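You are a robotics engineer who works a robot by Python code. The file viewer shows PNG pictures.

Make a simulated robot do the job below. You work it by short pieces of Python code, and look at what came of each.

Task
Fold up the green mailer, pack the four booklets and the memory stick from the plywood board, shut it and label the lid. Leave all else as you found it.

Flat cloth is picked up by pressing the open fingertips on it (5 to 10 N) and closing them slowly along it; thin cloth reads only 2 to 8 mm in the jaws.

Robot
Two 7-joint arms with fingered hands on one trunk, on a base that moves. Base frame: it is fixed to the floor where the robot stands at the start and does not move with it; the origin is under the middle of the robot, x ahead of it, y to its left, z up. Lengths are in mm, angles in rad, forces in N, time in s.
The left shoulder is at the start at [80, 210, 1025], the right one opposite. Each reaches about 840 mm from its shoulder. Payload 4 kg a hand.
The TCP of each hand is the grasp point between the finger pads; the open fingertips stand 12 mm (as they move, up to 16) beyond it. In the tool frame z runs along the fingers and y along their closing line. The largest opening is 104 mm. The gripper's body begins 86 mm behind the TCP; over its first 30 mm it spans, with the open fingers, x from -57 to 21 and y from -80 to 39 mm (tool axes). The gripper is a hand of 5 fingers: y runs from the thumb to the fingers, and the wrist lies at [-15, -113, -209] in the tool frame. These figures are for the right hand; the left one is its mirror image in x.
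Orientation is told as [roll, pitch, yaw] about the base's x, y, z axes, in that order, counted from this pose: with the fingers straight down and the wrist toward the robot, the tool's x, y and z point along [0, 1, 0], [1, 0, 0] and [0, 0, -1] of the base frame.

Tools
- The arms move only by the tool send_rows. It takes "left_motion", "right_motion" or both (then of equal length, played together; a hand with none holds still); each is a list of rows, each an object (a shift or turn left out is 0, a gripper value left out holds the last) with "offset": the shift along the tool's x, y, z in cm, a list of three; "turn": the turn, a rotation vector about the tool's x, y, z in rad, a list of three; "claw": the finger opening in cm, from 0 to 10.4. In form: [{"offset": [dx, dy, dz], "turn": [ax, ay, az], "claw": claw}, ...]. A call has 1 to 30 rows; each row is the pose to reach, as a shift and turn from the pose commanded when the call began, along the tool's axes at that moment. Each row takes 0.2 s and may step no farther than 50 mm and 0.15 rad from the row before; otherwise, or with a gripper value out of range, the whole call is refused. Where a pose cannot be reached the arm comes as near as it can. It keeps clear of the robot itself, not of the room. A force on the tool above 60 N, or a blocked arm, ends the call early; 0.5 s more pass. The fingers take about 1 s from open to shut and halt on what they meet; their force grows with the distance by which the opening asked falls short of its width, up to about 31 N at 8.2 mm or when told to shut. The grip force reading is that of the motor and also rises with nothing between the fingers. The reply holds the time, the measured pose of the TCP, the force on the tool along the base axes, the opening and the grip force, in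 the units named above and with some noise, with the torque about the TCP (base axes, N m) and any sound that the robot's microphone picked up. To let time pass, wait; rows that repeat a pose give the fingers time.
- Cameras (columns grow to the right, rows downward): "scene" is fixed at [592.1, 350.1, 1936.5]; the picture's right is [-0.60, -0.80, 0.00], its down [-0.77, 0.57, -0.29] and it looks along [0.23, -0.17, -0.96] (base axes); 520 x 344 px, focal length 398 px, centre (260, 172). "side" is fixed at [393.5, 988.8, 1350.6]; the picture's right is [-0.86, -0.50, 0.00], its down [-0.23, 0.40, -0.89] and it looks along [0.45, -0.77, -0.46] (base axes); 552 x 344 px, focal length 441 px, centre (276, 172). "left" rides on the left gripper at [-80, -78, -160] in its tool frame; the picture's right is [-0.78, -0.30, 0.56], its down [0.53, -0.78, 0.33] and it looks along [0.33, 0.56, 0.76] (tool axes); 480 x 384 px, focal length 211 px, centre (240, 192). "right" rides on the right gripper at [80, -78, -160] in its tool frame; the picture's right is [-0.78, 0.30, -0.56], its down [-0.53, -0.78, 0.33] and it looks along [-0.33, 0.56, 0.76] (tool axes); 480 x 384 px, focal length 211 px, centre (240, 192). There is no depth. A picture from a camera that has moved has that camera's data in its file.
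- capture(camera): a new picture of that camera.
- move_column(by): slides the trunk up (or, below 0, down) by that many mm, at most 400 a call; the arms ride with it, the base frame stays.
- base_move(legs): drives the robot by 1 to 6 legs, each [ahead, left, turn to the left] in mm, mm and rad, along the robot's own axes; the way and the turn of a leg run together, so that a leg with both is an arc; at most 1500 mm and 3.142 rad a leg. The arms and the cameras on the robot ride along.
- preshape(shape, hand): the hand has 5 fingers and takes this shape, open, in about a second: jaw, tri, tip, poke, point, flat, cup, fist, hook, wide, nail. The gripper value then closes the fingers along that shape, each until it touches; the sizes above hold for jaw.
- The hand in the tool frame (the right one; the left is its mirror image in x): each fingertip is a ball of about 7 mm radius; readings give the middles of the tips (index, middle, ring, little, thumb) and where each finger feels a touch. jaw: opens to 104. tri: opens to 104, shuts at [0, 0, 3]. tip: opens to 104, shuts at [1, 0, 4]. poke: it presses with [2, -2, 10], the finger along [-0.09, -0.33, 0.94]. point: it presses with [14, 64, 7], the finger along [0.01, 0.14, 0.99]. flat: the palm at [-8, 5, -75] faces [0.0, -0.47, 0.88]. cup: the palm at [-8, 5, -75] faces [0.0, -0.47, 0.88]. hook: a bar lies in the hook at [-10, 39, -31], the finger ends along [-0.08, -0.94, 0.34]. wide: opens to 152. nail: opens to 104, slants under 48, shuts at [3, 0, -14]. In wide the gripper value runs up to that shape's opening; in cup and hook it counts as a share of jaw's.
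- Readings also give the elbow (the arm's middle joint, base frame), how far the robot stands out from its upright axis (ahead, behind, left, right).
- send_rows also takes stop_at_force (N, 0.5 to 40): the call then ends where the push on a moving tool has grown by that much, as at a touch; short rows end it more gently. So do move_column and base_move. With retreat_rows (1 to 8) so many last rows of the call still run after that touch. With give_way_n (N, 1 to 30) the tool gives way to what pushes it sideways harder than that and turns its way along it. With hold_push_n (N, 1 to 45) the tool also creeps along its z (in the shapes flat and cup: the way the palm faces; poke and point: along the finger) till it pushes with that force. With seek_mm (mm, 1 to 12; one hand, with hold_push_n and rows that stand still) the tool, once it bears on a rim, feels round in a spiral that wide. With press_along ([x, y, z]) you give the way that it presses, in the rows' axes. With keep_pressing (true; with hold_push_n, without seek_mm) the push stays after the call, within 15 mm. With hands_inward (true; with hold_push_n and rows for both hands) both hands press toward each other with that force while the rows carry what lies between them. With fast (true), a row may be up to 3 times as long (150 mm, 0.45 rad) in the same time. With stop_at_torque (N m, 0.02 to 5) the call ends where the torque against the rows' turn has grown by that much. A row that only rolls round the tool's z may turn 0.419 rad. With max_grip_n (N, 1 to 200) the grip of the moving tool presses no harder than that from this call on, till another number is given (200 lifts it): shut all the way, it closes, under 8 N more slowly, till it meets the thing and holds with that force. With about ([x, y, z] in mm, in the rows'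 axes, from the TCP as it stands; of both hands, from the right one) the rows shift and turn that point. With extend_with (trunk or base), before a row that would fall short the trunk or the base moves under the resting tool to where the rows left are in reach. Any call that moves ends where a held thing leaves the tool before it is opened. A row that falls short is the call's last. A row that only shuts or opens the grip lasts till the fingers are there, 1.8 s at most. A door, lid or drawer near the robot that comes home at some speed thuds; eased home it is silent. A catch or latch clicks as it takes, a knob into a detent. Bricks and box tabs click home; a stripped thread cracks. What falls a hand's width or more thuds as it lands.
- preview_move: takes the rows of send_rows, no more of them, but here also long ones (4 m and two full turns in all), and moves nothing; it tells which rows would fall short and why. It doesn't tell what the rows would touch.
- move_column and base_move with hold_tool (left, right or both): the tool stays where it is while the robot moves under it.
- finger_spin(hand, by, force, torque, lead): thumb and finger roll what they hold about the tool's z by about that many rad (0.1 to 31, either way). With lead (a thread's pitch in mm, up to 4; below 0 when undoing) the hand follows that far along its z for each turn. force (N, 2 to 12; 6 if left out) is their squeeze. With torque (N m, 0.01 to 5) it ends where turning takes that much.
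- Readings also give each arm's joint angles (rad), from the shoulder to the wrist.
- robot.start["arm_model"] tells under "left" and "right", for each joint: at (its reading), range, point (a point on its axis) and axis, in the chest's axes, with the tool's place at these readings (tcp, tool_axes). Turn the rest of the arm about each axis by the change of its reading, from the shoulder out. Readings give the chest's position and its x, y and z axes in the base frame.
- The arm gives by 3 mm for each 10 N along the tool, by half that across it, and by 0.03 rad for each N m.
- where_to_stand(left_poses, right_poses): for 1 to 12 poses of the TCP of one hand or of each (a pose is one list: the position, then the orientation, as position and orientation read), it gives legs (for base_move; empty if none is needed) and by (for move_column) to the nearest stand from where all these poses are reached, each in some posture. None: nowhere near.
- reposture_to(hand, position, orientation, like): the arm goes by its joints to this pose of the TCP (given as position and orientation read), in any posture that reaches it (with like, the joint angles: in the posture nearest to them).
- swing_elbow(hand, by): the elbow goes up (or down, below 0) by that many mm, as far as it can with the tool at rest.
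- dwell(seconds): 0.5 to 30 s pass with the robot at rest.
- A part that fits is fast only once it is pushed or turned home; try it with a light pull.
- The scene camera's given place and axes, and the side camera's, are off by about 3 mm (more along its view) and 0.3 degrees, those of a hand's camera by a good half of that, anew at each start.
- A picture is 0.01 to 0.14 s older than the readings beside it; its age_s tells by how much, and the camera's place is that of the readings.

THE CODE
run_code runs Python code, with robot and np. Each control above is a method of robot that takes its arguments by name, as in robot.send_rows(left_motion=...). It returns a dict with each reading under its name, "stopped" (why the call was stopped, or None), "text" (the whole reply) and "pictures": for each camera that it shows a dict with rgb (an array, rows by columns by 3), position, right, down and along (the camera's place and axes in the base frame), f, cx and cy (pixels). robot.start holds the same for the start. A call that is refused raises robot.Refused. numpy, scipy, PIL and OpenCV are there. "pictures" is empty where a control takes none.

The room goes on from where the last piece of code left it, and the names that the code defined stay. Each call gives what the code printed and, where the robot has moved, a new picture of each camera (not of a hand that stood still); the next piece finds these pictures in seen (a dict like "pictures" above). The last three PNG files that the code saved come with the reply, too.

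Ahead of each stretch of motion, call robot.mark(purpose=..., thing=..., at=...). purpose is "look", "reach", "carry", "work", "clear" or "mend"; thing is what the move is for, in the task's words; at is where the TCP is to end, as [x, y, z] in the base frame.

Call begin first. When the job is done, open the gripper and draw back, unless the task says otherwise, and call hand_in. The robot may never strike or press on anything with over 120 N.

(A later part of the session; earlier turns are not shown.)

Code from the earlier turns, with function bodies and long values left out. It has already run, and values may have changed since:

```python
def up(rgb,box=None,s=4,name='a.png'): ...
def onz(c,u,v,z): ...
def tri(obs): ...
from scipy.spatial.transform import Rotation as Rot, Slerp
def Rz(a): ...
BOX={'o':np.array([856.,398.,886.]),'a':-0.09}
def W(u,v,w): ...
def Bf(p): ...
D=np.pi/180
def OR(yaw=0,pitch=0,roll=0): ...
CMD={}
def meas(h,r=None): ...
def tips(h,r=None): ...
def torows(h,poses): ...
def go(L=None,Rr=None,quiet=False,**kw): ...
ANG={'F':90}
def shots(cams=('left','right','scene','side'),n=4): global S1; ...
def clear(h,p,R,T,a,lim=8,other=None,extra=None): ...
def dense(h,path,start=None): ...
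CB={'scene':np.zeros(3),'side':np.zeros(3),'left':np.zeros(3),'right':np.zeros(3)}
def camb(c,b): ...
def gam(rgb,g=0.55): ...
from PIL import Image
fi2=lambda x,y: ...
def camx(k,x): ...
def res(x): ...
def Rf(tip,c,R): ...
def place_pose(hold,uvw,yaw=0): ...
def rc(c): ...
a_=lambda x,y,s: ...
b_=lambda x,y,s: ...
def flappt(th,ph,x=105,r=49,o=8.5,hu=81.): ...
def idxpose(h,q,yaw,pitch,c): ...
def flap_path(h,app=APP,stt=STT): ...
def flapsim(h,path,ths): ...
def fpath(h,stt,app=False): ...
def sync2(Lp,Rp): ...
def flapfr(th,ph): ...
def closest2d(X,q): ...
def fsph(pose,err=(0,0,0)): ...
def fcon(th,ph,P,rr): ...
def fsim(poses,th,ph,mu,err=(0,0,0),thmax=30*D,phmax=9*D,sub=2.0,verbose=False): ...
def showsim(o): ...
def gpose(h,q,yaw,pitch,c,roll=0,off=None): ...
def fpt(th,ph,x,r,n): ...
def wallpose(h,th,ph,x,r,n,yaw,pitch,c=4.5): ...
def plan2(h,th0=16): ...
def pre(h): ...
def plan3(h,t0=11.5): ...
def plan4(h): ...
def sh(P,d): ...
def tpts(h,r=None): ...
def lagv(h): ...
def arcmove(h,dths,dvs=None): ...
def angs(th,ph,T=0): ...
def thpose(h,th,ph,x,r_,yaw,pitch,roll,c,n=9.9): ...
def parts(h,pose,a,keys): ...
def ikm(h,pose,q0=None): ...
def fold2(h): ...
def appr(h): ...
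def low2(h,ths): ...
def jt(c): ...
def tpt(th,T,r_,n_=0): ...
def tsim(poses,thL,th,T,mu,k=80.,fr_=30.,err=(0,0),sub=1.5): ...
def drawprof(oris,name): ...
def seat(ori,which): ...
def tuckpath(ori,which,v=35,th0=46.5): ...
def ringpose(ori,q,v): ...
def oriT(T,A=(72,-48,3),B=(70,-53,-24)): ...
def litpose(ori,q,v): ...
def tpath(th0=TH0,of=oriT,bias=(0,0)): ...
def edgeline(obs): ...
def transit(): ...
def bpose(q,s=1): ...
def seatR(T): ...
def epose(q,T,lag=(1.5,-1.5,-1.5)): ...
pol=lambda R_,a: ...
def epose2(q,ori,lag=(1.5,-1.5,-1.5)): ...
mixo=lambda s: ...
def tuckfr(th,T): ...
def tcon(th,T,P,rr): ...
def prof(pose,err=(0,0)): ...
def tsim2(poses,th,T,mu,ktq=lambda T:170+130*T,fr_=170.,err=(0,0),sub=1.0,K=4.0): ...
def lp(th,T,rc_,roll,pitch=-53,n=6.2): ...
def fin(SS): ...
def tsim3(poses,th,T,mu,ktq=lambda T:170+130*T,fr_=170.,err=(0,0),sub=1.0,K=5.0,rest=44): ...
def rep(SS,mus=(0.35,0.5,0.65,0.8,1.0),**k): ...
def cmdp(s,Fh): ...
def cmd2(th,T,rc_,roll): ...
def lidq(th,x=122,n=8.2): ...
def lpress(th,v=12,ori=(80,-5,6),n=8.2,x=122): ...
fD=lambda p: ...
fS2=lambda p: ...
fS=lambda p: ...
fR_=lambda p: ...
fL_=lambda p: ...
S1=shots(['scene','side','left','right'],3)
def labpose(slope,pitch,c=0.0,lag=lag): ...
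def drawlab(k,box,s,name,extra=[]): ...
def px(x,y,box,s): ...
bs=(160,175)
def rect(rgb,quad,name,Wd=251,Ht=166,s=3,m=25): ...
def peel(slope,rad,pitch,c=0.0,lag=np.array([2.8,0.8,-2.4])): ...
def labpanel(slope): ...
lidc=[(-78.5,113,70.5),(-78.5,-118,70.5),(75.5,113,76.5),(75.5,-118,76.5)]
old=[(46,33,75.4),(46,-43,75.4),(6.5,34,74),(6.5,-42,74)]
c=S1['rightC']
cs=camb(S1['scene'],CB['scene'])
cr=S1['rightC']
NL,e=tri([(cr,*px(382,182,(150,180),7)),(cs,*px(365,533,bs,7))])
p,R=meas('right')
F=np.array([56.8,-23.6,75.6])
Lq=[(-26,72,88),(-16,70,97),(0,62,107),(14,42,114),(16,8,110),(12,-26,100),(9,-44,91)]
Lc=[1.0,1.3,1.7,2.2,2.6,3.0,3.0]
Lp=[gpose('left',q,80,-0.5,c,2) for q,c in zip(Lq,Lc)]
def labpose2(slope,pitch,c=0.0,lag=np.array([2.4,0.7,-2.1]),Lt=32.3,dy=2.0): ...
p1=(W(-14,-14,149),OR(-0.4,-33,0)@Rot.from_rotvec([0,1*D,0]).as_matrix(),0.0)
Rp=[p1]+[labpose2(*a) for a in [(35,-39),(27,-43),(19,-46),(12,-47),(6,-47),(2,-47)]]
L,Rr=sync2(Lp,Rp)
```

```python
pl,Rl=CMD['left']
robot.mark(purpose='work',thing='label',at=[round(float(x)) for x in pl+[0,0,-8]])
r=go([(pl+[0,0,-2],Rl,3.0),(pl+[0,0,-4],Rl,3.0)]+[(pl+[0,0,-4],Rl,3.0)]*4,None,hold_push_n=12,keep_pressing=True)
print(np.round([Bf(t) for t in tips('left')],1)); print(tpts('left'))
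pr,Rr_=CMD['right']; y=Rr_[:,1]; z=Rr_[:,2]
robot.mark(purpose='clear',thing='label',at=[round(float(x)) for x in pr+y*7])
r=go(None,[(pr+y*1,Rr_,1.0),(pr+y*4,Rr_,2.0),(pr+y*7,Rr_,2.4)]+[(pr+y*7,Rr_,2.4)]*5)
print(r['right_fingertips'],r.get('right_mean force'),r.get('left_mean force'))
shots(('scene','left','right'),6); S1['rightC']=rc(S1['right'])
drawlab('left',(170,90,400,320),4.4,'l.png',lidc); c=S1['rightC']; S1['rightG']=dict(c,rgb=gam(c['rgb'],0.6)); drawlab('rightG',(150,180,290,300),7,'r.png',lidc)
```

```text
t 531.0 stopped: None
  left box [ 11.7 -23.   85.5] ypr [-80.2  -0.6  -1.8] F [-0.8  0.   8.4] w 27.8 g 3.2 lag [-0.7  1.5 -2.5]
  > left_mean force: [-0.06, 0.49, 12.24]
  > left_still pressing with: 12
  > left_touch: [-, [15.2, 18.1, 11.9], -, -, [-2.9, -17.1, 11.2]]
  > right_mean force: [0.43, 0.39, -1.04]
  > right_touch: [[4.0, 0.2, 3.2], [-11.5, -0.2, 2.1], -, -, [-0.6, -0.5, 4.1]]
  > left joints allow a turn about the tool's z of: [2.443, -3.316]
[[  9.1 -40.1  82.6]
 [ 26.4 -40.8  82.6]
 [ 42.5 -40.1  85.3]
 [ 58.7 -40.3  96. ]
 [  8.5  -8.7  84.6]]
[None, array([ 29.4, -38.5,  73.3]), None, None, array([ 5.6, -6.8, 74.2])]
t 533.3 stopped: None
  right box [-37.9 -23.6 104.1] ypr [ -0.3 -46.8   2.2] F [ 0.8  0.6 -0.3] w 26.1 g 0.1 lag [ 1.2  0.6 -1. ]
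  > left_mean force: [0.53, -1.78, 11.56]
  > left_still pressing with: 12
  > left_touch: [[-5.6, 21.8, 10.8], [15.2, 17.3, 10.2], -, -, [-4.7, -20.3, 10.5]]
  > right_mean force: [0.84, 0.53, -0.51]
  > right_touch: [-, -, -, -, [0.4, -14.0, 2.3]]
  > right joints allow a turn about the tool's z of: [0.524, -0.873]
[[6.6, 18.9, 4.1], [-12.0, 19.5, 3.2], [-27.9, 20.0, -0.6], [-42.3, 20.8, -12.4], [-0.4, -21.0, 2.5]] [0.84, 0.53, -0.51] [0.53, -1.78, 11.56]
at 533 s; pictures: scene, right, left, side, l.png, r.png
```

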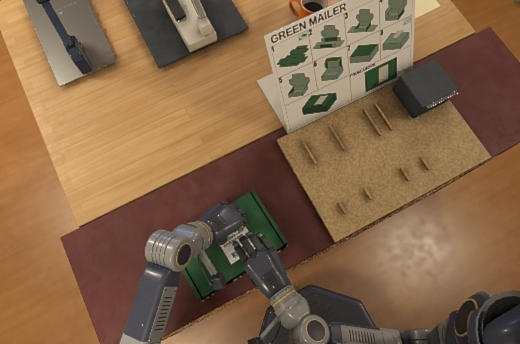

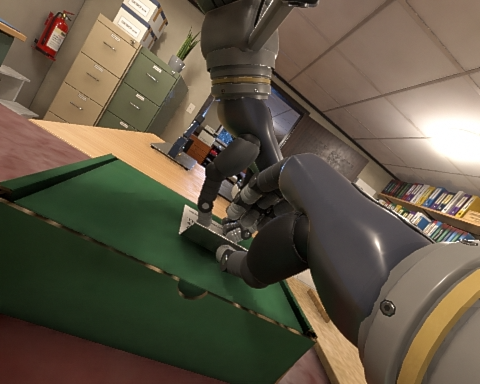

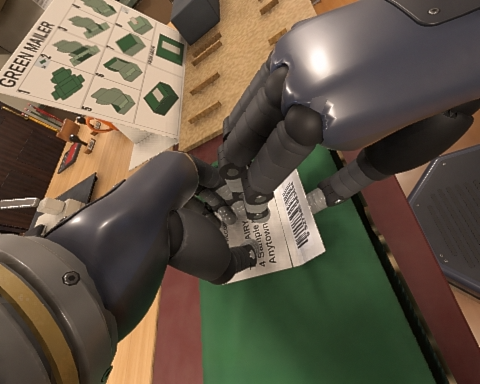

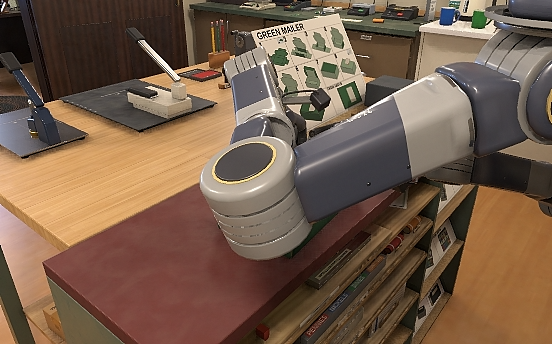

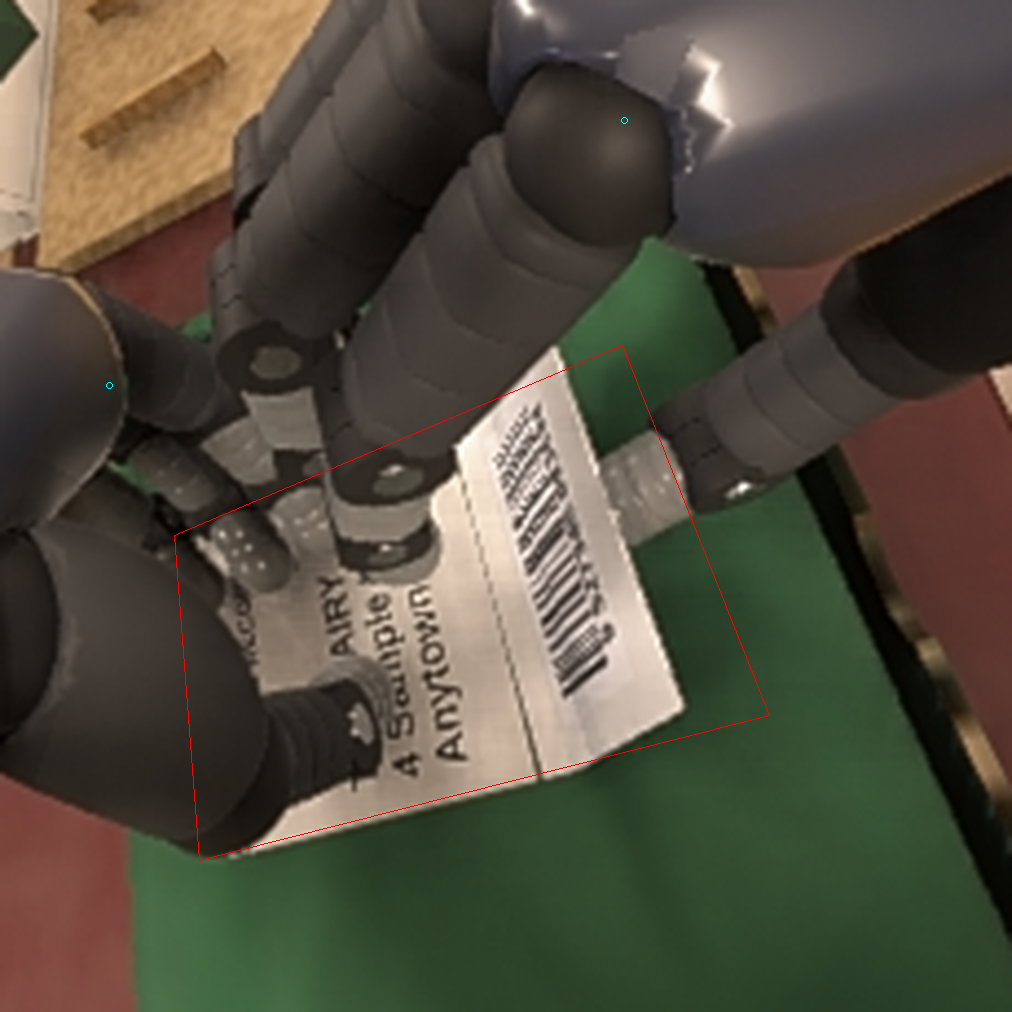

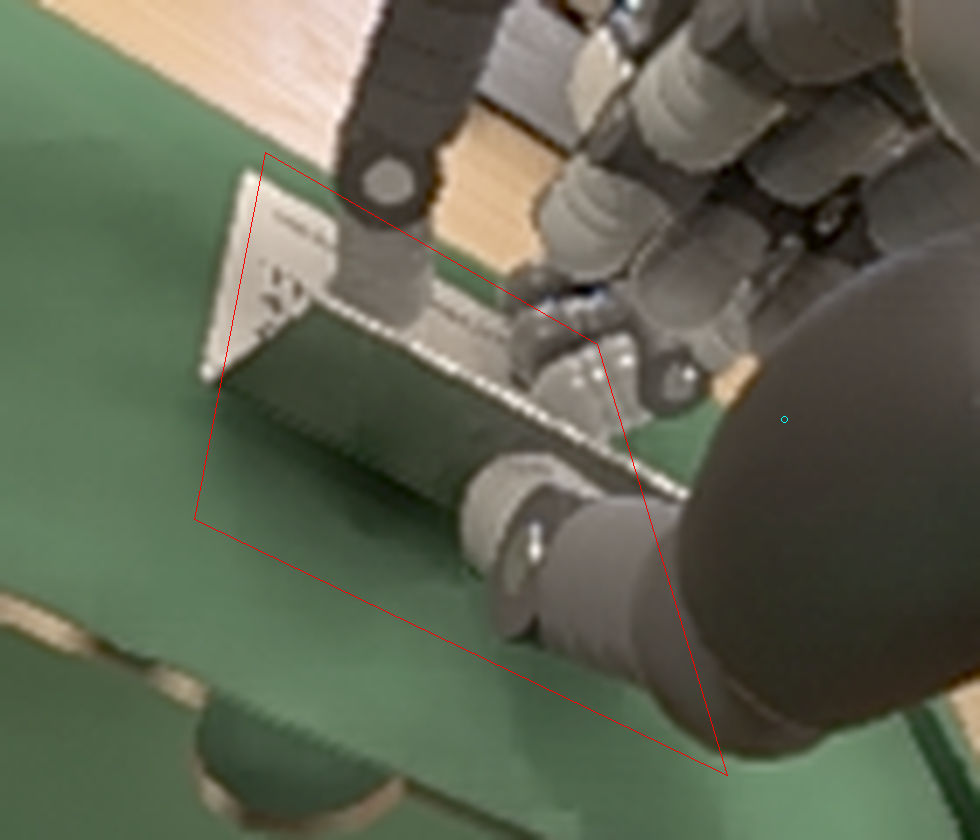

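```python
pr,Rr_=CMD['right']; dirv=Rz(BOX['a'])@np.array([-np.cos(22*D),0,np.sin(22*D)])
robot.mark(purpose='clear',thing='label',at=[round(float(x)) for x in pr+dirv*30])
ds=[0.8,1.6,2.4,3.2,4,5,6,7,8,10,12,15,19,24]
r=go(None,[(pr+dirv*d_,Rr_,2.4) for d_ in ds],stop_at_force=4.0)
print('moved',np.round((meas('right')[0]-pr)@dirv,1),r['right_fingertips'][-1],r['right_wrist_force'],r['left_wrist_force'])
shots(('scene','left','right'),6); S1['rightC']=rc(S1['right'])
drawlab('left',(170,90,400,320),4.4,'l.png',lidc); c=S1['rightC']; S1['rightG']=dict(c,rgb=gam(c['rgb'],0.6)); drawlab('rightG',(150,180,290,300),7,'r.png',lidc)
```

```text
t 537.1 stopped: None
  right box [-58.9 -22.7 113.9] ypr [ -0.3 -46.8   2.2] F [0.7 0.5 0.2] w 22.6 g 0.1 lag [-0.  -0.3 -1.8]
  > left_still pressing with: 12
  > left_touch: [[-5.6, 21.2, 10.9], [14.7, 16.7, 10.2], -, -, [-4.1, -19.4, 11.0]]
  > right joints allow a turn about the tool's z of: [0.524, -1.047]
moved 24.7 [0.5, -20.2, 2.9] [0.7, 0.5, 0.2] [0.6, -2.1, 11.2]
at 537 s; pictures: scene, right, side, l.png, r.png
```

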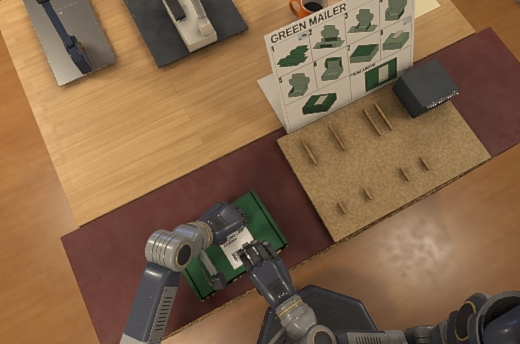

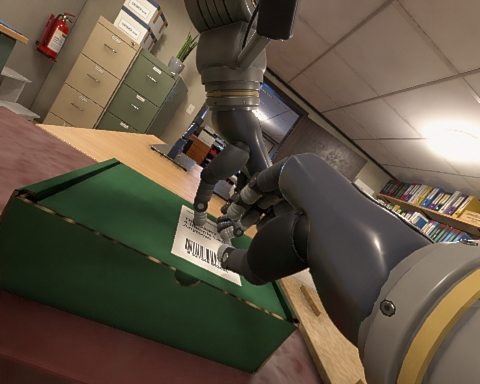

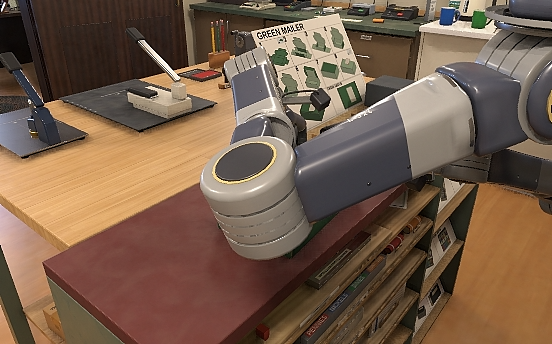

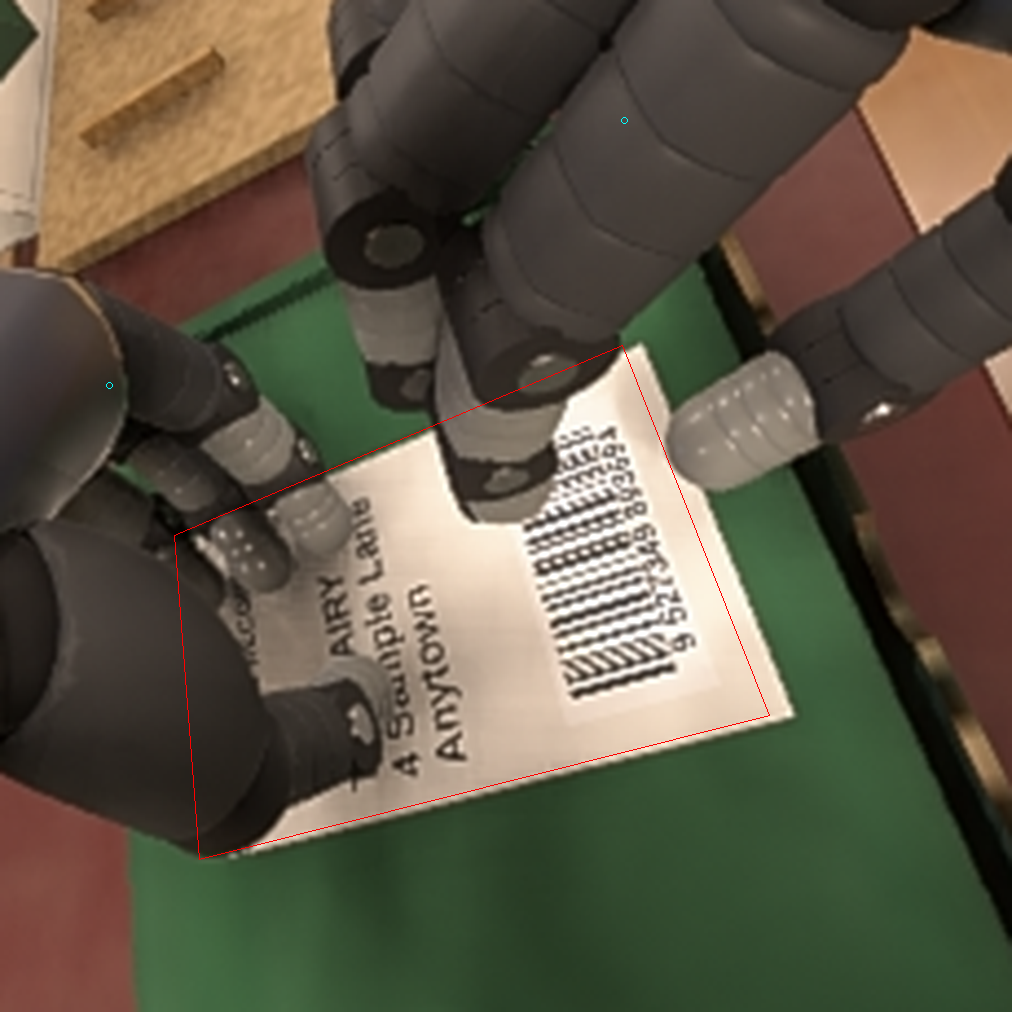

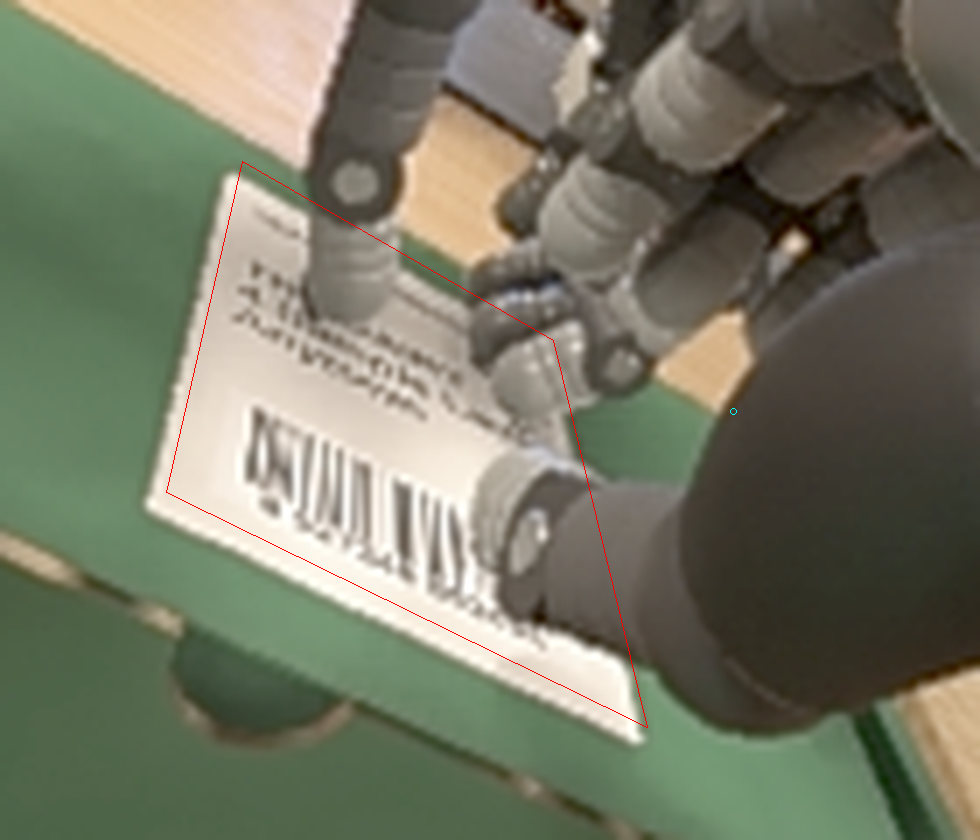

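```python
pr,Rr_=CMD['right']
for q,yw,pt in [((-90,-190,215),10,-45),((-70,-220,230),15,-45),((-80,-200,240),0,-45),((-60,-230,240),10,-50)]:
    Rp=[(W(-72,-35,135),OR(0,-46,1),3.2),(W(*(np.array(q)*0.4+np.array([-75,-45,160])*0.6)),OR(yw*0.4,-46,0),5.5),(W(*q),OR(yw,pt,0),9.0)]
    P=dense('right',Rp); print(q,len(P),robot.preview_move(right_motion=torows('right',P))['text'].split('\n')[0])
Ls=[gpose('left',(u_,-48,79),80,-0.5,3.6,2) for u_ in (-54,-20,20,36)]
print(robot.preview_move(left_motion=torows('left',dense('left',Ls)))['text'])
print(np.round([Bf(Ls[0][0]+Ls[0][1]@(t*[-1,1,1])) for t in jt(3.6)],1))
cs=camb(S1['scene'],CB['scene']); print('table edge',np.round(Bf(onz(cs,*px(380,943,bs,7),881)),1),np.round(Bf(onz(cs,*px(975,625,bs,7),881)),1))
```

```text
(-90, -190, 215) 5 right hand would fall short: row 5 (row 5: the arm would meet the robot's body; short by 31.0 mm and 0.035 rad; the last pose is in reach with the trunk moved by 50.0 mm; with extend_with the robot looks for a place from which the rows are in reach)
(-70, -220, 230) 7 right hand would fall short: row 6, 7 (row 6: the arm would meet the robot's body; short by 15.0 mm and 0.017 rad; the last pose is in reach with the trunk moved by 50.0 mm; with extend_with the robot looks for a place from which the rows are in reach)
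(-80, -200, 240) 6 right hand would fall short: row 6 (row 6: the arm would meet the robot's body; short by 20.0 mm and 0.0 rad; the last pose is in reach with the trunk moved by 50.0 mm; with extend_with the robot looks for a place from which the rows are in reach)
(-60, -230, 240) 7 right hand would fall short: row 6, 7 (row 6: the arm would meet the robot's body; short by 6.0 mm and 0.0 rad; the last pose is in reach with the trunk moved by 50.0 mm; with extend_with the robot looks for a place from which the rows are in reach)
every row is in reach
left fingertips at the last pose, as now bent (base frame): [[774.0, 295.0, 956.0], [791.0, 298.0, 955.0], [808.0, 298.0, 958.0], [824.0, 297.0, 969.0], [776.0, 335.0, 956.0]]
[[-54.  -48.   79. ]
 [-37.2 -45.2  78.1]
 [-21.1 -43.2  81.5]
 [ -5.5 -41.8  92.4]
 [-56.8   2.7  79.4]]
table edge [-114.2  112.5    0. ] [-138.7 -130.1    0. ]
at 537 s; pictures: scene, side
```

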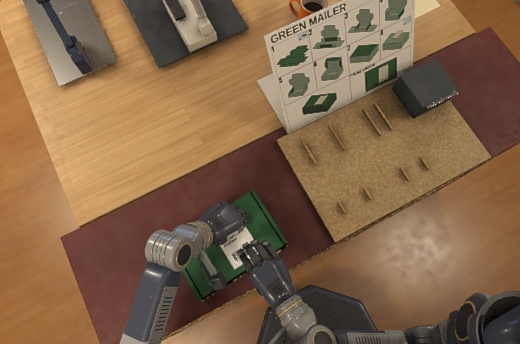

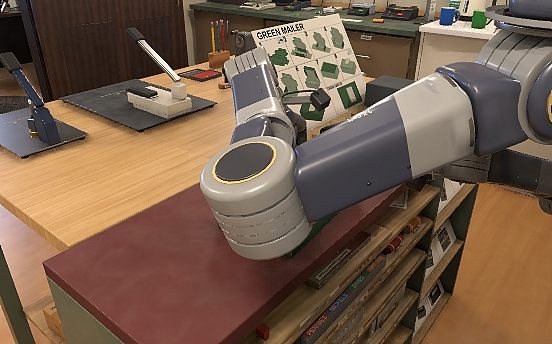

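```python
for q,yw,pt in [((-40,-230,230),10,-45),((-50,-230,230),30,-45),((-60,-230,230),35,-35),((-30,-260,220),25,-45),((-70,-260,200),45,-45),((-40,-240,200),0,-45),((-90,-260,220),55,-40)]:
    Rp=[(W(-70,-38,135),OR(2,-46,1),3.2),(W(*(np.array(q)*0.4+np.array([-72,-48,160])*0.6)),OR(yw*0.4,-46,0),5.5),(W(*q),OR(yw,pt,0),9.0)]
    P=dense('right',Rp); print(q,yw,pt,len(P),robot.preview_move(right_motion=torows('right',P))['text'].split('\n')[0][:150])
```

```text
(-40, -230, 230) 10 -45 7 right hand would fall short: row 7 (row 7: joint 5 at its end (1 is at the shoulder); short by 27.0 mm and 0.017 rad; another posture of the arm reach
(-50, -230, 230) 30 -45 7 every row is in reach
(-60, -230, 230) 35 -35 7 right hand would fall short: row 5, 6, 7 (row 5: joint 5 at its end (1 is at the shoulder); short by 9.0 mm and 0.035 rad; another posture of the arm 
(-30, -260, 220) 25 -45 7 every row is in reach
(-70, -260, 200) 45 -45 8 every row is in reach
(-40, -240, 200) 0 -45 7 every row is in reach
(-90, -260, 220) 55 -40 9 every row is in reach
at 537 s; pictures: scene, side
```

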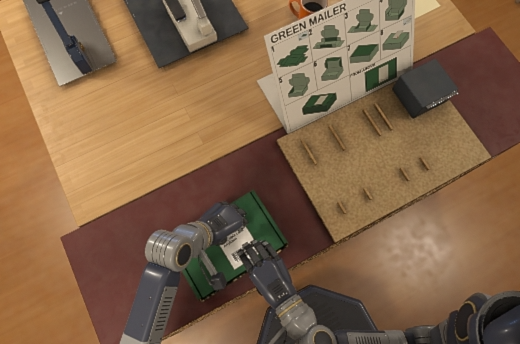

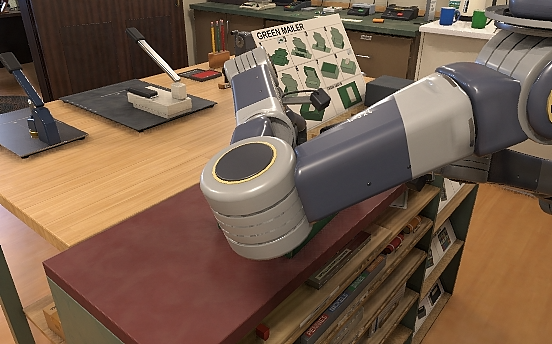

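```python
q,yw,pt=(-70,-260,200),45,-45
Rp=[(W(-70,-38,135),OR(2,-46,1),3.2),(W(*(np.array(q)*0.4+np.array([-72,-48,160])*0.6)),OR(yw*0.4,-46,0),5.5),(W(*q),OR(yw,pt,0),9.0)]
Rr=dense('right',Rp); n=len(Rr); print(n)
Lq=[(9,-45,85),(8,-45,90),(3,-46,93),(-8,-46,94),(-22,-47,93),(-36,-47,91),(-48,-48,87),(-53,-48,84)]
L=[gpose('left',q_,80,-0.5,c,2) for q_,c in zip(Lq,[3.0,3.0,3.0,3.6,3.6,3.6,3.6,3.6])]
for a,b in zip(L,Rr): print(np.round(Bf(b[0])),{k:v for k,v in clear('left',a[0],a[1],jt(a[2]),ANG,lim=2,other=('right',b[0],b[1],jt(b[2]))).items()},clear('right',b[0],b[1],jt(b[2]),ANG,lim=10))
t=robot.preview_move(left_motion=torows('left',L),right_motion=torows('right',Rr))['text']; print(t)
if 'every row is in reach' in t and n==8:
    robot.mark(purpose='work',thing='label',at=[round(float(x)) for x in L[-1][0]+[0,0,-4]])
    r=go(L,Rr)
    shots(('scene','left','right'),6); S1['rightC']=rc(S1['right'])
    drawlab('left',(130,60,420,350),3.5,'l.png',lidc); drawlab('rightC',None,2.2,'r.png',lidc)
```

```text
8
[-70. -38. 135.] {} {}
[-70. -70. 149.] {} {}
[ -71. -101.  162.] {} {}
[ -71. -133.  176.] {} {}
[ -71. -165.  182.] {} {}
[ -71. -196.  188.] {} {}
[ -70. -228.  194.] {} {}
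[ -70. -260.  200.] {} {}
every row is in reach
left fingertips at the last pose, as now bent (base frame): [[685.0, 301.0, 961.0], [702.0, 304.0, 960.0], [719.0, 304.0, 963.0], [735.0, 303.0, 974.0], [687.0, 341.0, 961.0]]
right fingertips at the last pose, as now bent (base frame): [[662.0, 103.0, 1094.0], [673.0, 90.0, 1094.0], [683.0, 76.0, 1097.0], [686.0, 60.0, 1106.0], [645.0, 80.0, 1067.0]]
t 538.2 stopped: stopped in row 3 (left hand): the held thing left the tool; the commanded pose is now the measured one
  left box [  8.6 -21.3  86.1] ypr [-79.9  -0.6  -1.9] F [-0.9  0.4  0.2] w 28.7 g 0.2 lag [ 0.3 -0.1 -0.1]
  right box [-73.3 -55.3 147. ] ypr [  4.9 -46.2   1.5] F [-0.6 -0.   0.2] w 45.1 g 0.1 lag [ 0.2  0.  -0.1]
  > left joints allow a turn about the tool's z of: [2.443, -3.491]
  > right joints allow a turn about the tool's z of: [0.524, -0.698]
  > stopped in row 3 (left hand): the held thing left the tool; the commanded pose is now the measured one
at 538 s; pictures: scene, right, side, l.png, r.png
```

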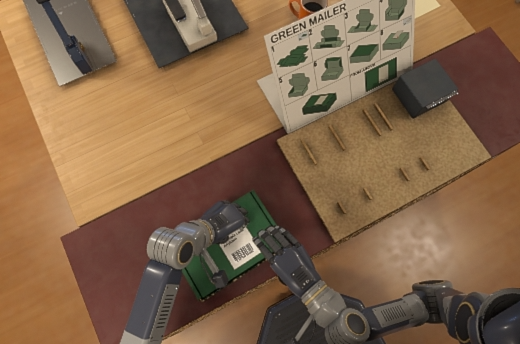

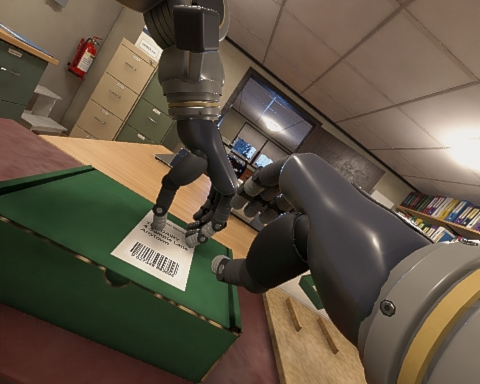

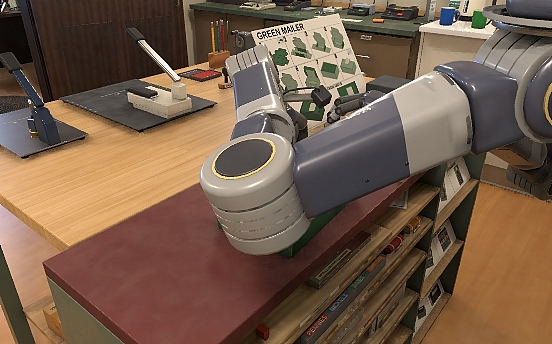

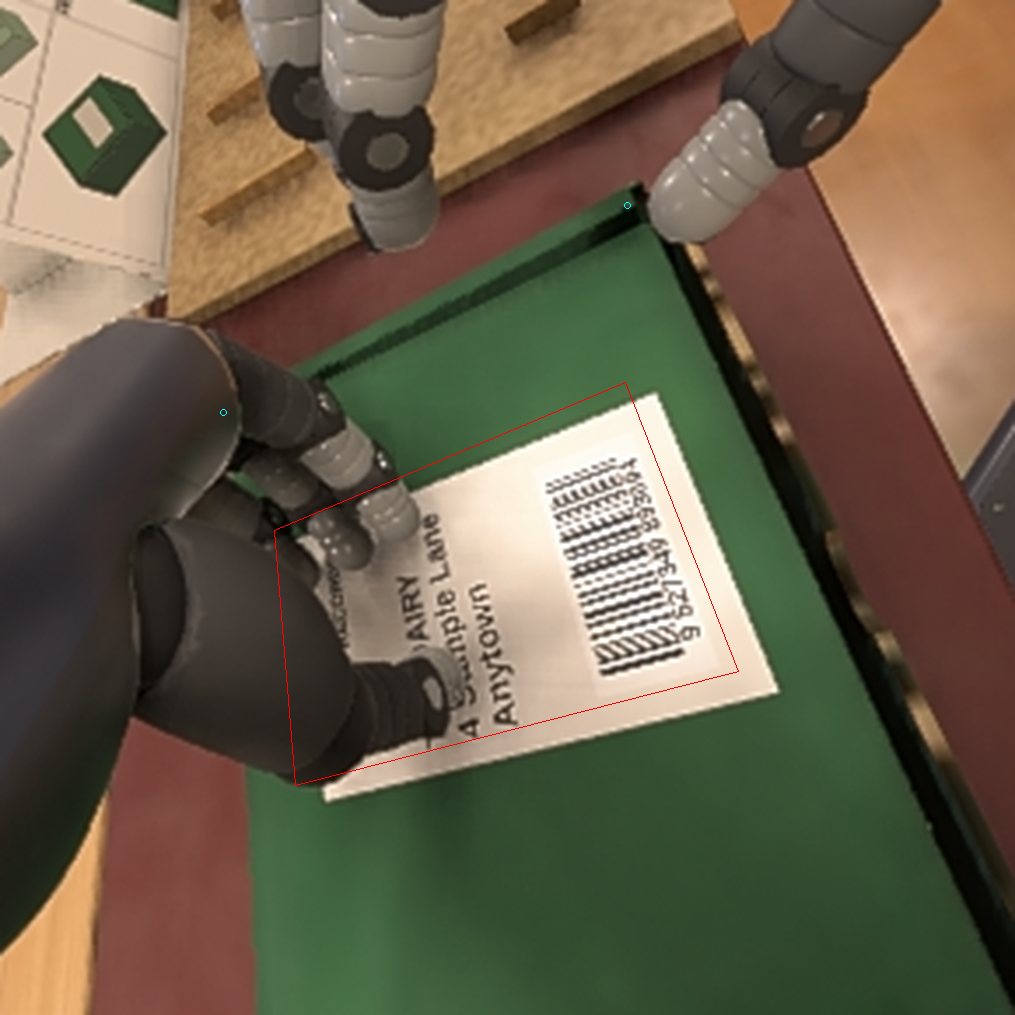

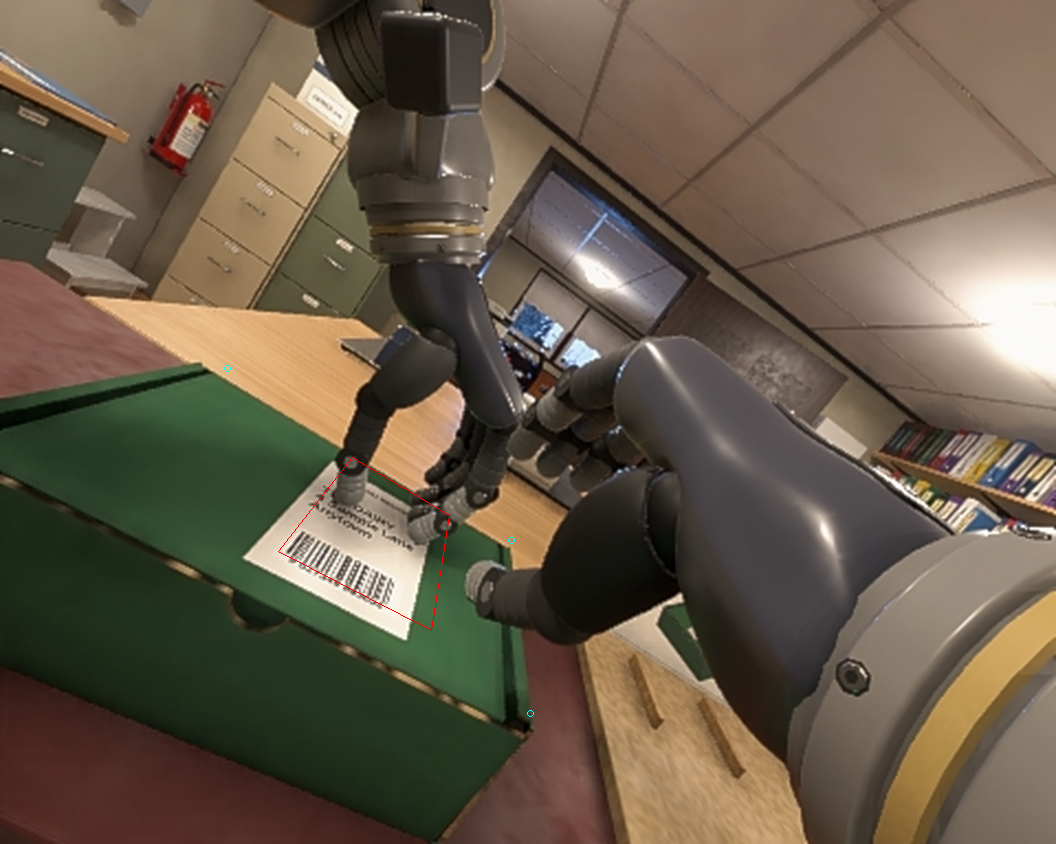

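```python
cs=camb(S1['scene'],CB['scene']); cl=S1['left']; cr=S1['rightC']
b3=(130,60)
for n,(x,y),w in [('lab FL',(325,801),75.4),('lab NL',(780,692),71.7),('lab NR',(656,393),71.7),('lid FR',(645,222),70.5),('lid right',(325,381),74.5),('lid front',(1005,1012),70.5),('lid back',(258,1010),76.5),('lid back',(246,775),76.5)]:
    print('left',n,np.round(Bf(onz(cl,*px(x,y,b3,3.5),881+w)),1))
print(np.round([Bf(t) for t in tips('left')],1))
drawlab('scene',(160,175,300,310),7,'s.png',lidc)
```

```text
left lab FL [47.6 20.5 75.4]
left lab NL [-66.2  20.8  71.7]
left lab NR [-66.1 -55.4  71.7]
left lid FR [ -80.8 -109.2   70.5]
left lid right [  30.8 -109.6   74.5]
left lid front [-79.2  75.4  70.5]
left lid back [73.2 63.5 76.5]
left lid back [73.3  9.  76.5]
[[  6.5 -44.   82.2]
 [ 23.1 -41.1  81.9]
 [ 39.4 -38.3  85.8]
 [ 55.7 -38.5  96.5]
 [  4.6   1.7  82.9]]
at 538 s; pictures: s.png
```

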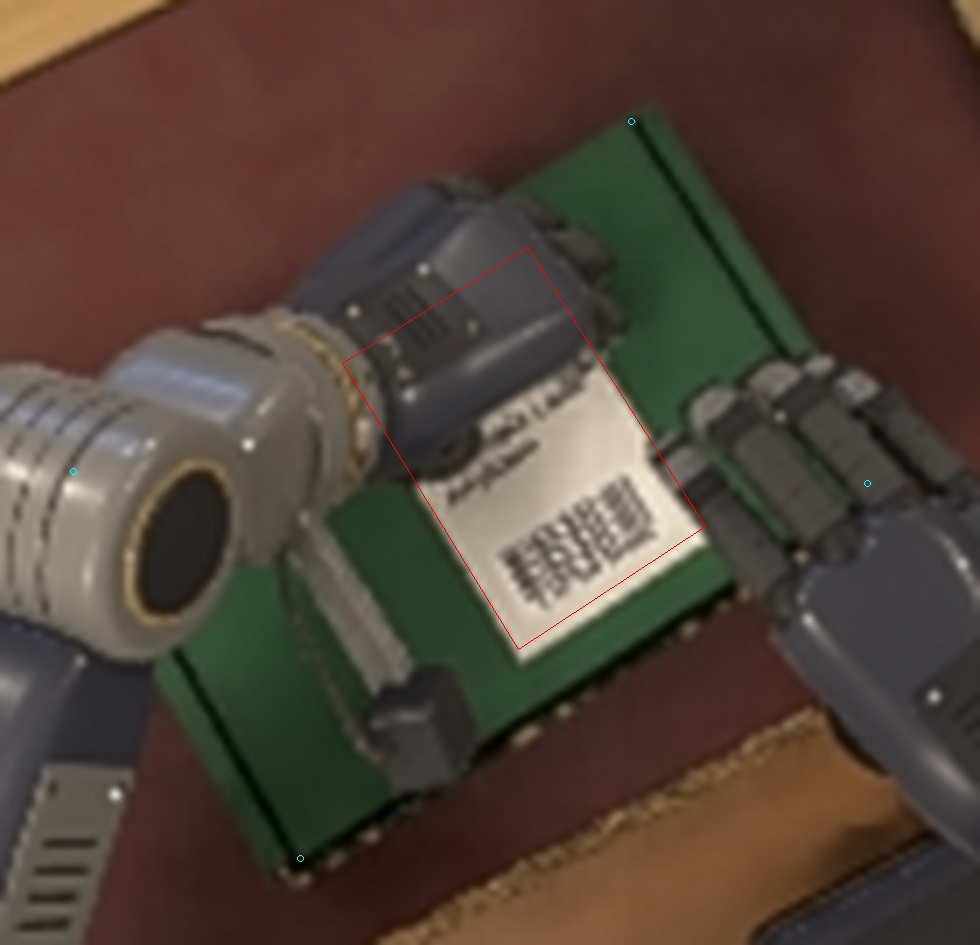

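```python
Rr=dense('right',Rp[1:]); n=len(Rr); print(n)
Lq=[(3,-45,91),(-8,-46,94),(-22,-47,94),(-36,-47,92),(-48,-48,88),(-54,-48,84)]
if n!=6: Lq=[tuple(np.interp(t,np.linspace(0,1,6),np.array(Lq)[:,i]) for i in range(3)) for t in np.linspace(0,1,n)]
L=[gpose('left',q_,80,-0.5,3.6,2) for q_ in Lq]
t=robot.preview_move(left_motion=torows('left',L),right_motion=torows('right',Rr))['text']; print(t.split('\n')[0])
if 'every row is in reach' in t:
    robot.mark(purpose='work',thing='label',at=[round(float(x)) for x in L[-1][0]+[0,0,-4]])
    r=go(L,Rr)
    if not r['stopped']:
        pl,Rl=CMD['left']
        r=go([(pl,Rl,3.6)]*5,None,hold_push_n=12)
        print(np.round([Bf(t) for t in tips('left')],1)); print(tpts('left'))
    shots(('scene','left','right'),6); S1['rightC']=rc(S1['right'])
    drawlab('left',(130,60,420,350),3.5,'l.png',lidc); drawlab('rightC',None,2.2,'r.png',lidc)
```

```text
6
every row is in reach
t 540.5 stopped: None
  left box [-50.7 -24.8  85.6] ypr [-80.   -0.4  -1.9] F [-0.6  0.1 -0.9] w 33.8 g 0.0 lag [-1.6  2.4  1.6]
  right box [ -69.7 -262.4  203.7] ypr [ 45.  -45.   -0.2] F [ 0.4 -0.3  0.7] w 92.3 g 0.0 lag [-0.3  2.4 -3.7]
  > left joints allow a turn about the tool's z of: [2.793, -2.793]
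  > right joints allow a turn about the tool's z of: [0.873, -2.618]
t 542.0 stopped: None
  left box [-50.6 -26.   83.5] ypr [-80.2  -0.7  -1.7] F [-0.2 -0.9  9.9] w 38.5 g 0.5 lag [-1.9  3.5 -3. ]
  > left_mean force: [-0.05, -0.31, 9.93]
  > left_touch: [-, [15.0, 23.3, 11.1], -, -, [-2.4, -28.8, 10.8]]
  > right_mean force: [-0.09, 0.03, 0.03]
  > left joints allow a turn about the tool's z of: [2.793, -2.793]
[[-52.  -51.9  80.4]
 [-35.9 -48.6  80.2]
 [-18.7 -46.1  83. ]
 [ -2.8 -46.3  94.1]
 [-55.5  -1.3  81.6]]
[None, array([-32.2, -46.6,  72.3]), None, None, array([-58.2,   1.8,  72.4])]
at 542 s; pictures: scene, right, left, side, l.png, r.png
```

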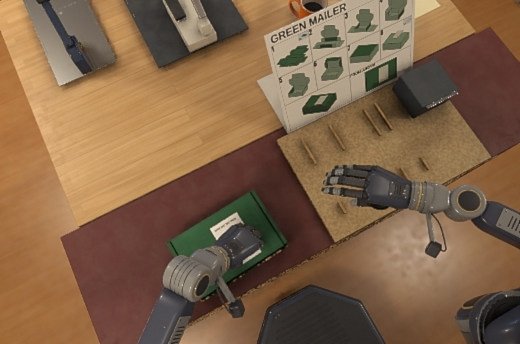

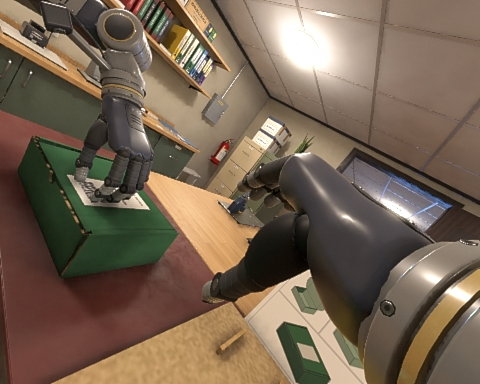

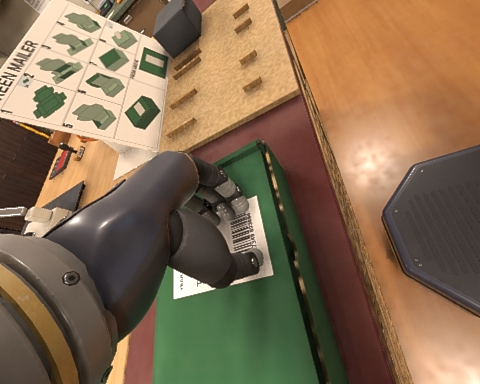

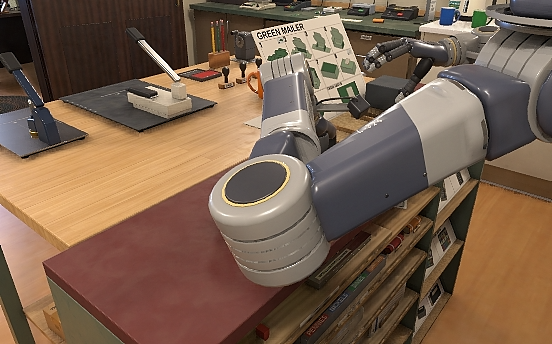

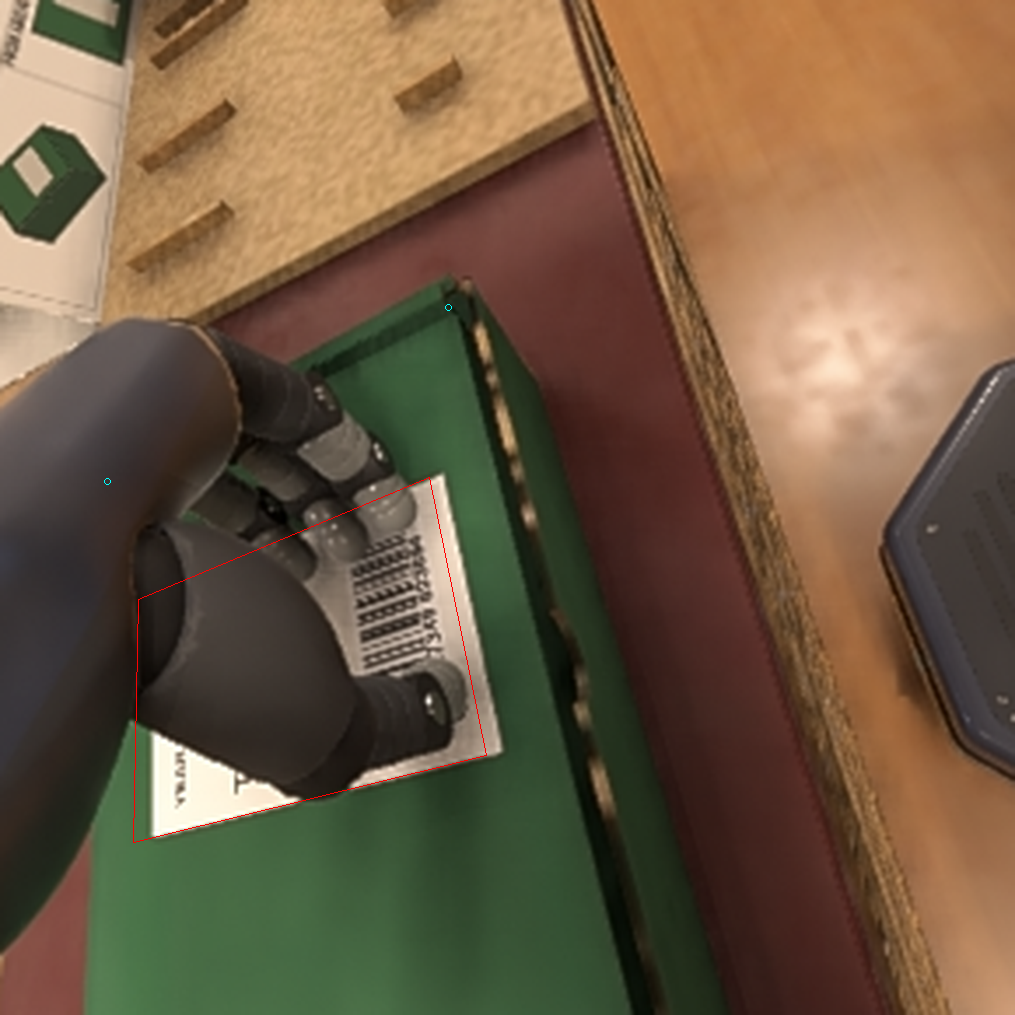

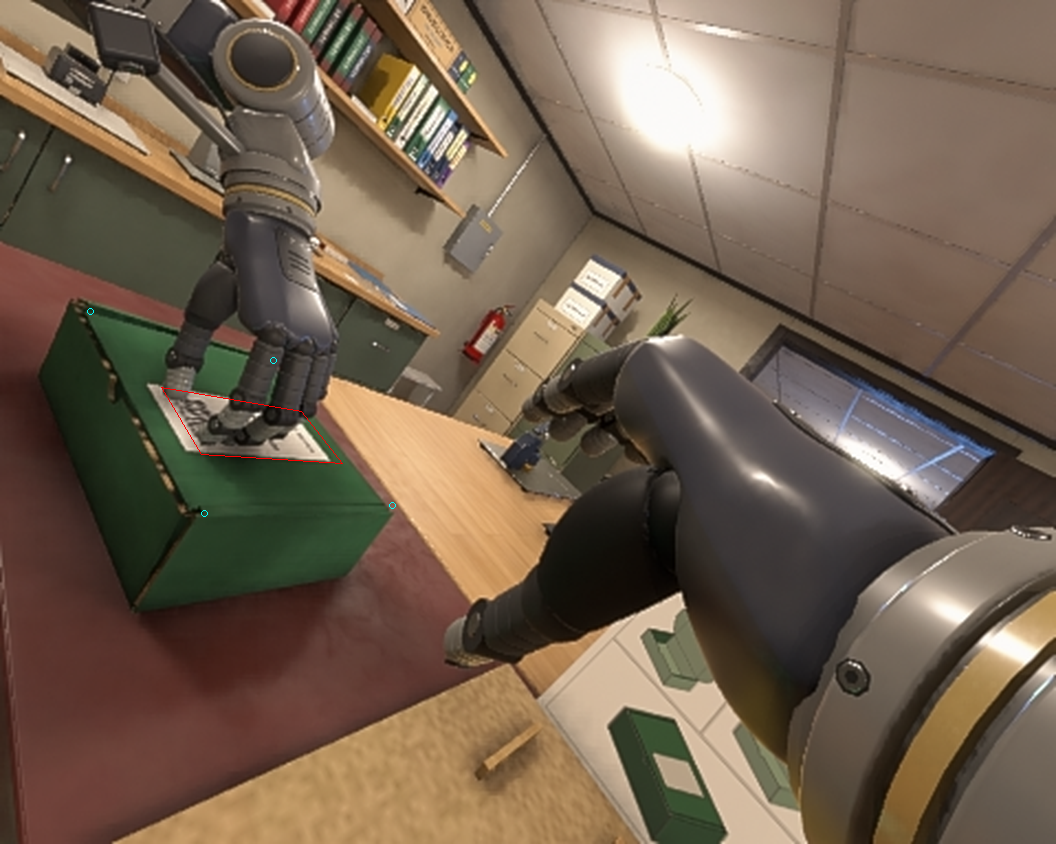

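```python
pl,Rl=CMD['left']; du_=Rz(BOX['a'])@np.array([1,0,0.035])
Sb=S1
robot.mark(purpose='work',thing='label',at=[round(float(x)) for x in pl+du_*86])
r=go([(pl+du_*d_,Rl,3.6) for d_ in (2,6,12)],None,hold_push_n=7)
print(np.round([Bf(t) for t in tips('left')],1)); print(tpts('left'))
shots(('scene','left','right'),6); S1['rightC']=rc(S1['right'])
a=up(Sb['right']['rgb'],(0,110,200,290),3,'r0.png'); b=up(S1['right']['rgb'],(0,110,200,290),3,'r1.png')
im=Image.new('RGB',(1200,540)); im.paste(a,(0,0)); im.paste(b,(600,0)); im.save('r.png')
drawlab('left',(130,60,420,350),3.5,'l.png',lidc); drawlab('scene',(160,175,300,310),7,'s.png',lidc)
```

```text
t 543.1 stopped: None
  left box [-39.5 -25.8  85.3] ypr [-80.   -0.6  -1.8] F [-1.1 -0.4  9.6] w 35.0 g 0.0 lag [-0.9  3.3 -2.9]
  > left_touch: [[-1.6, 27.2, 11.9], [16.2, 21.0, 10.2], -, -, [-0.8, -25.0, 10.5]]
  > left joints allow a turn about the tool's z of: [2.793, -2.967]
[[-40.9 -51.7  82.1]
 [-24.7 -46.5  81.7]
 [ -7.6 -45.8  84.7]
 [  8.4 -46.   95.7]
 [-44.5  -3.6  82.7]]
[array([-36.7, -53. ,  73.7]), array([-20.2, -43.8,  74.8]), None, None, array([-45. ,  -1.5,  74.6])]
at 543 s; pictures: scene, left, side, r.png, l.png, s.png
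```

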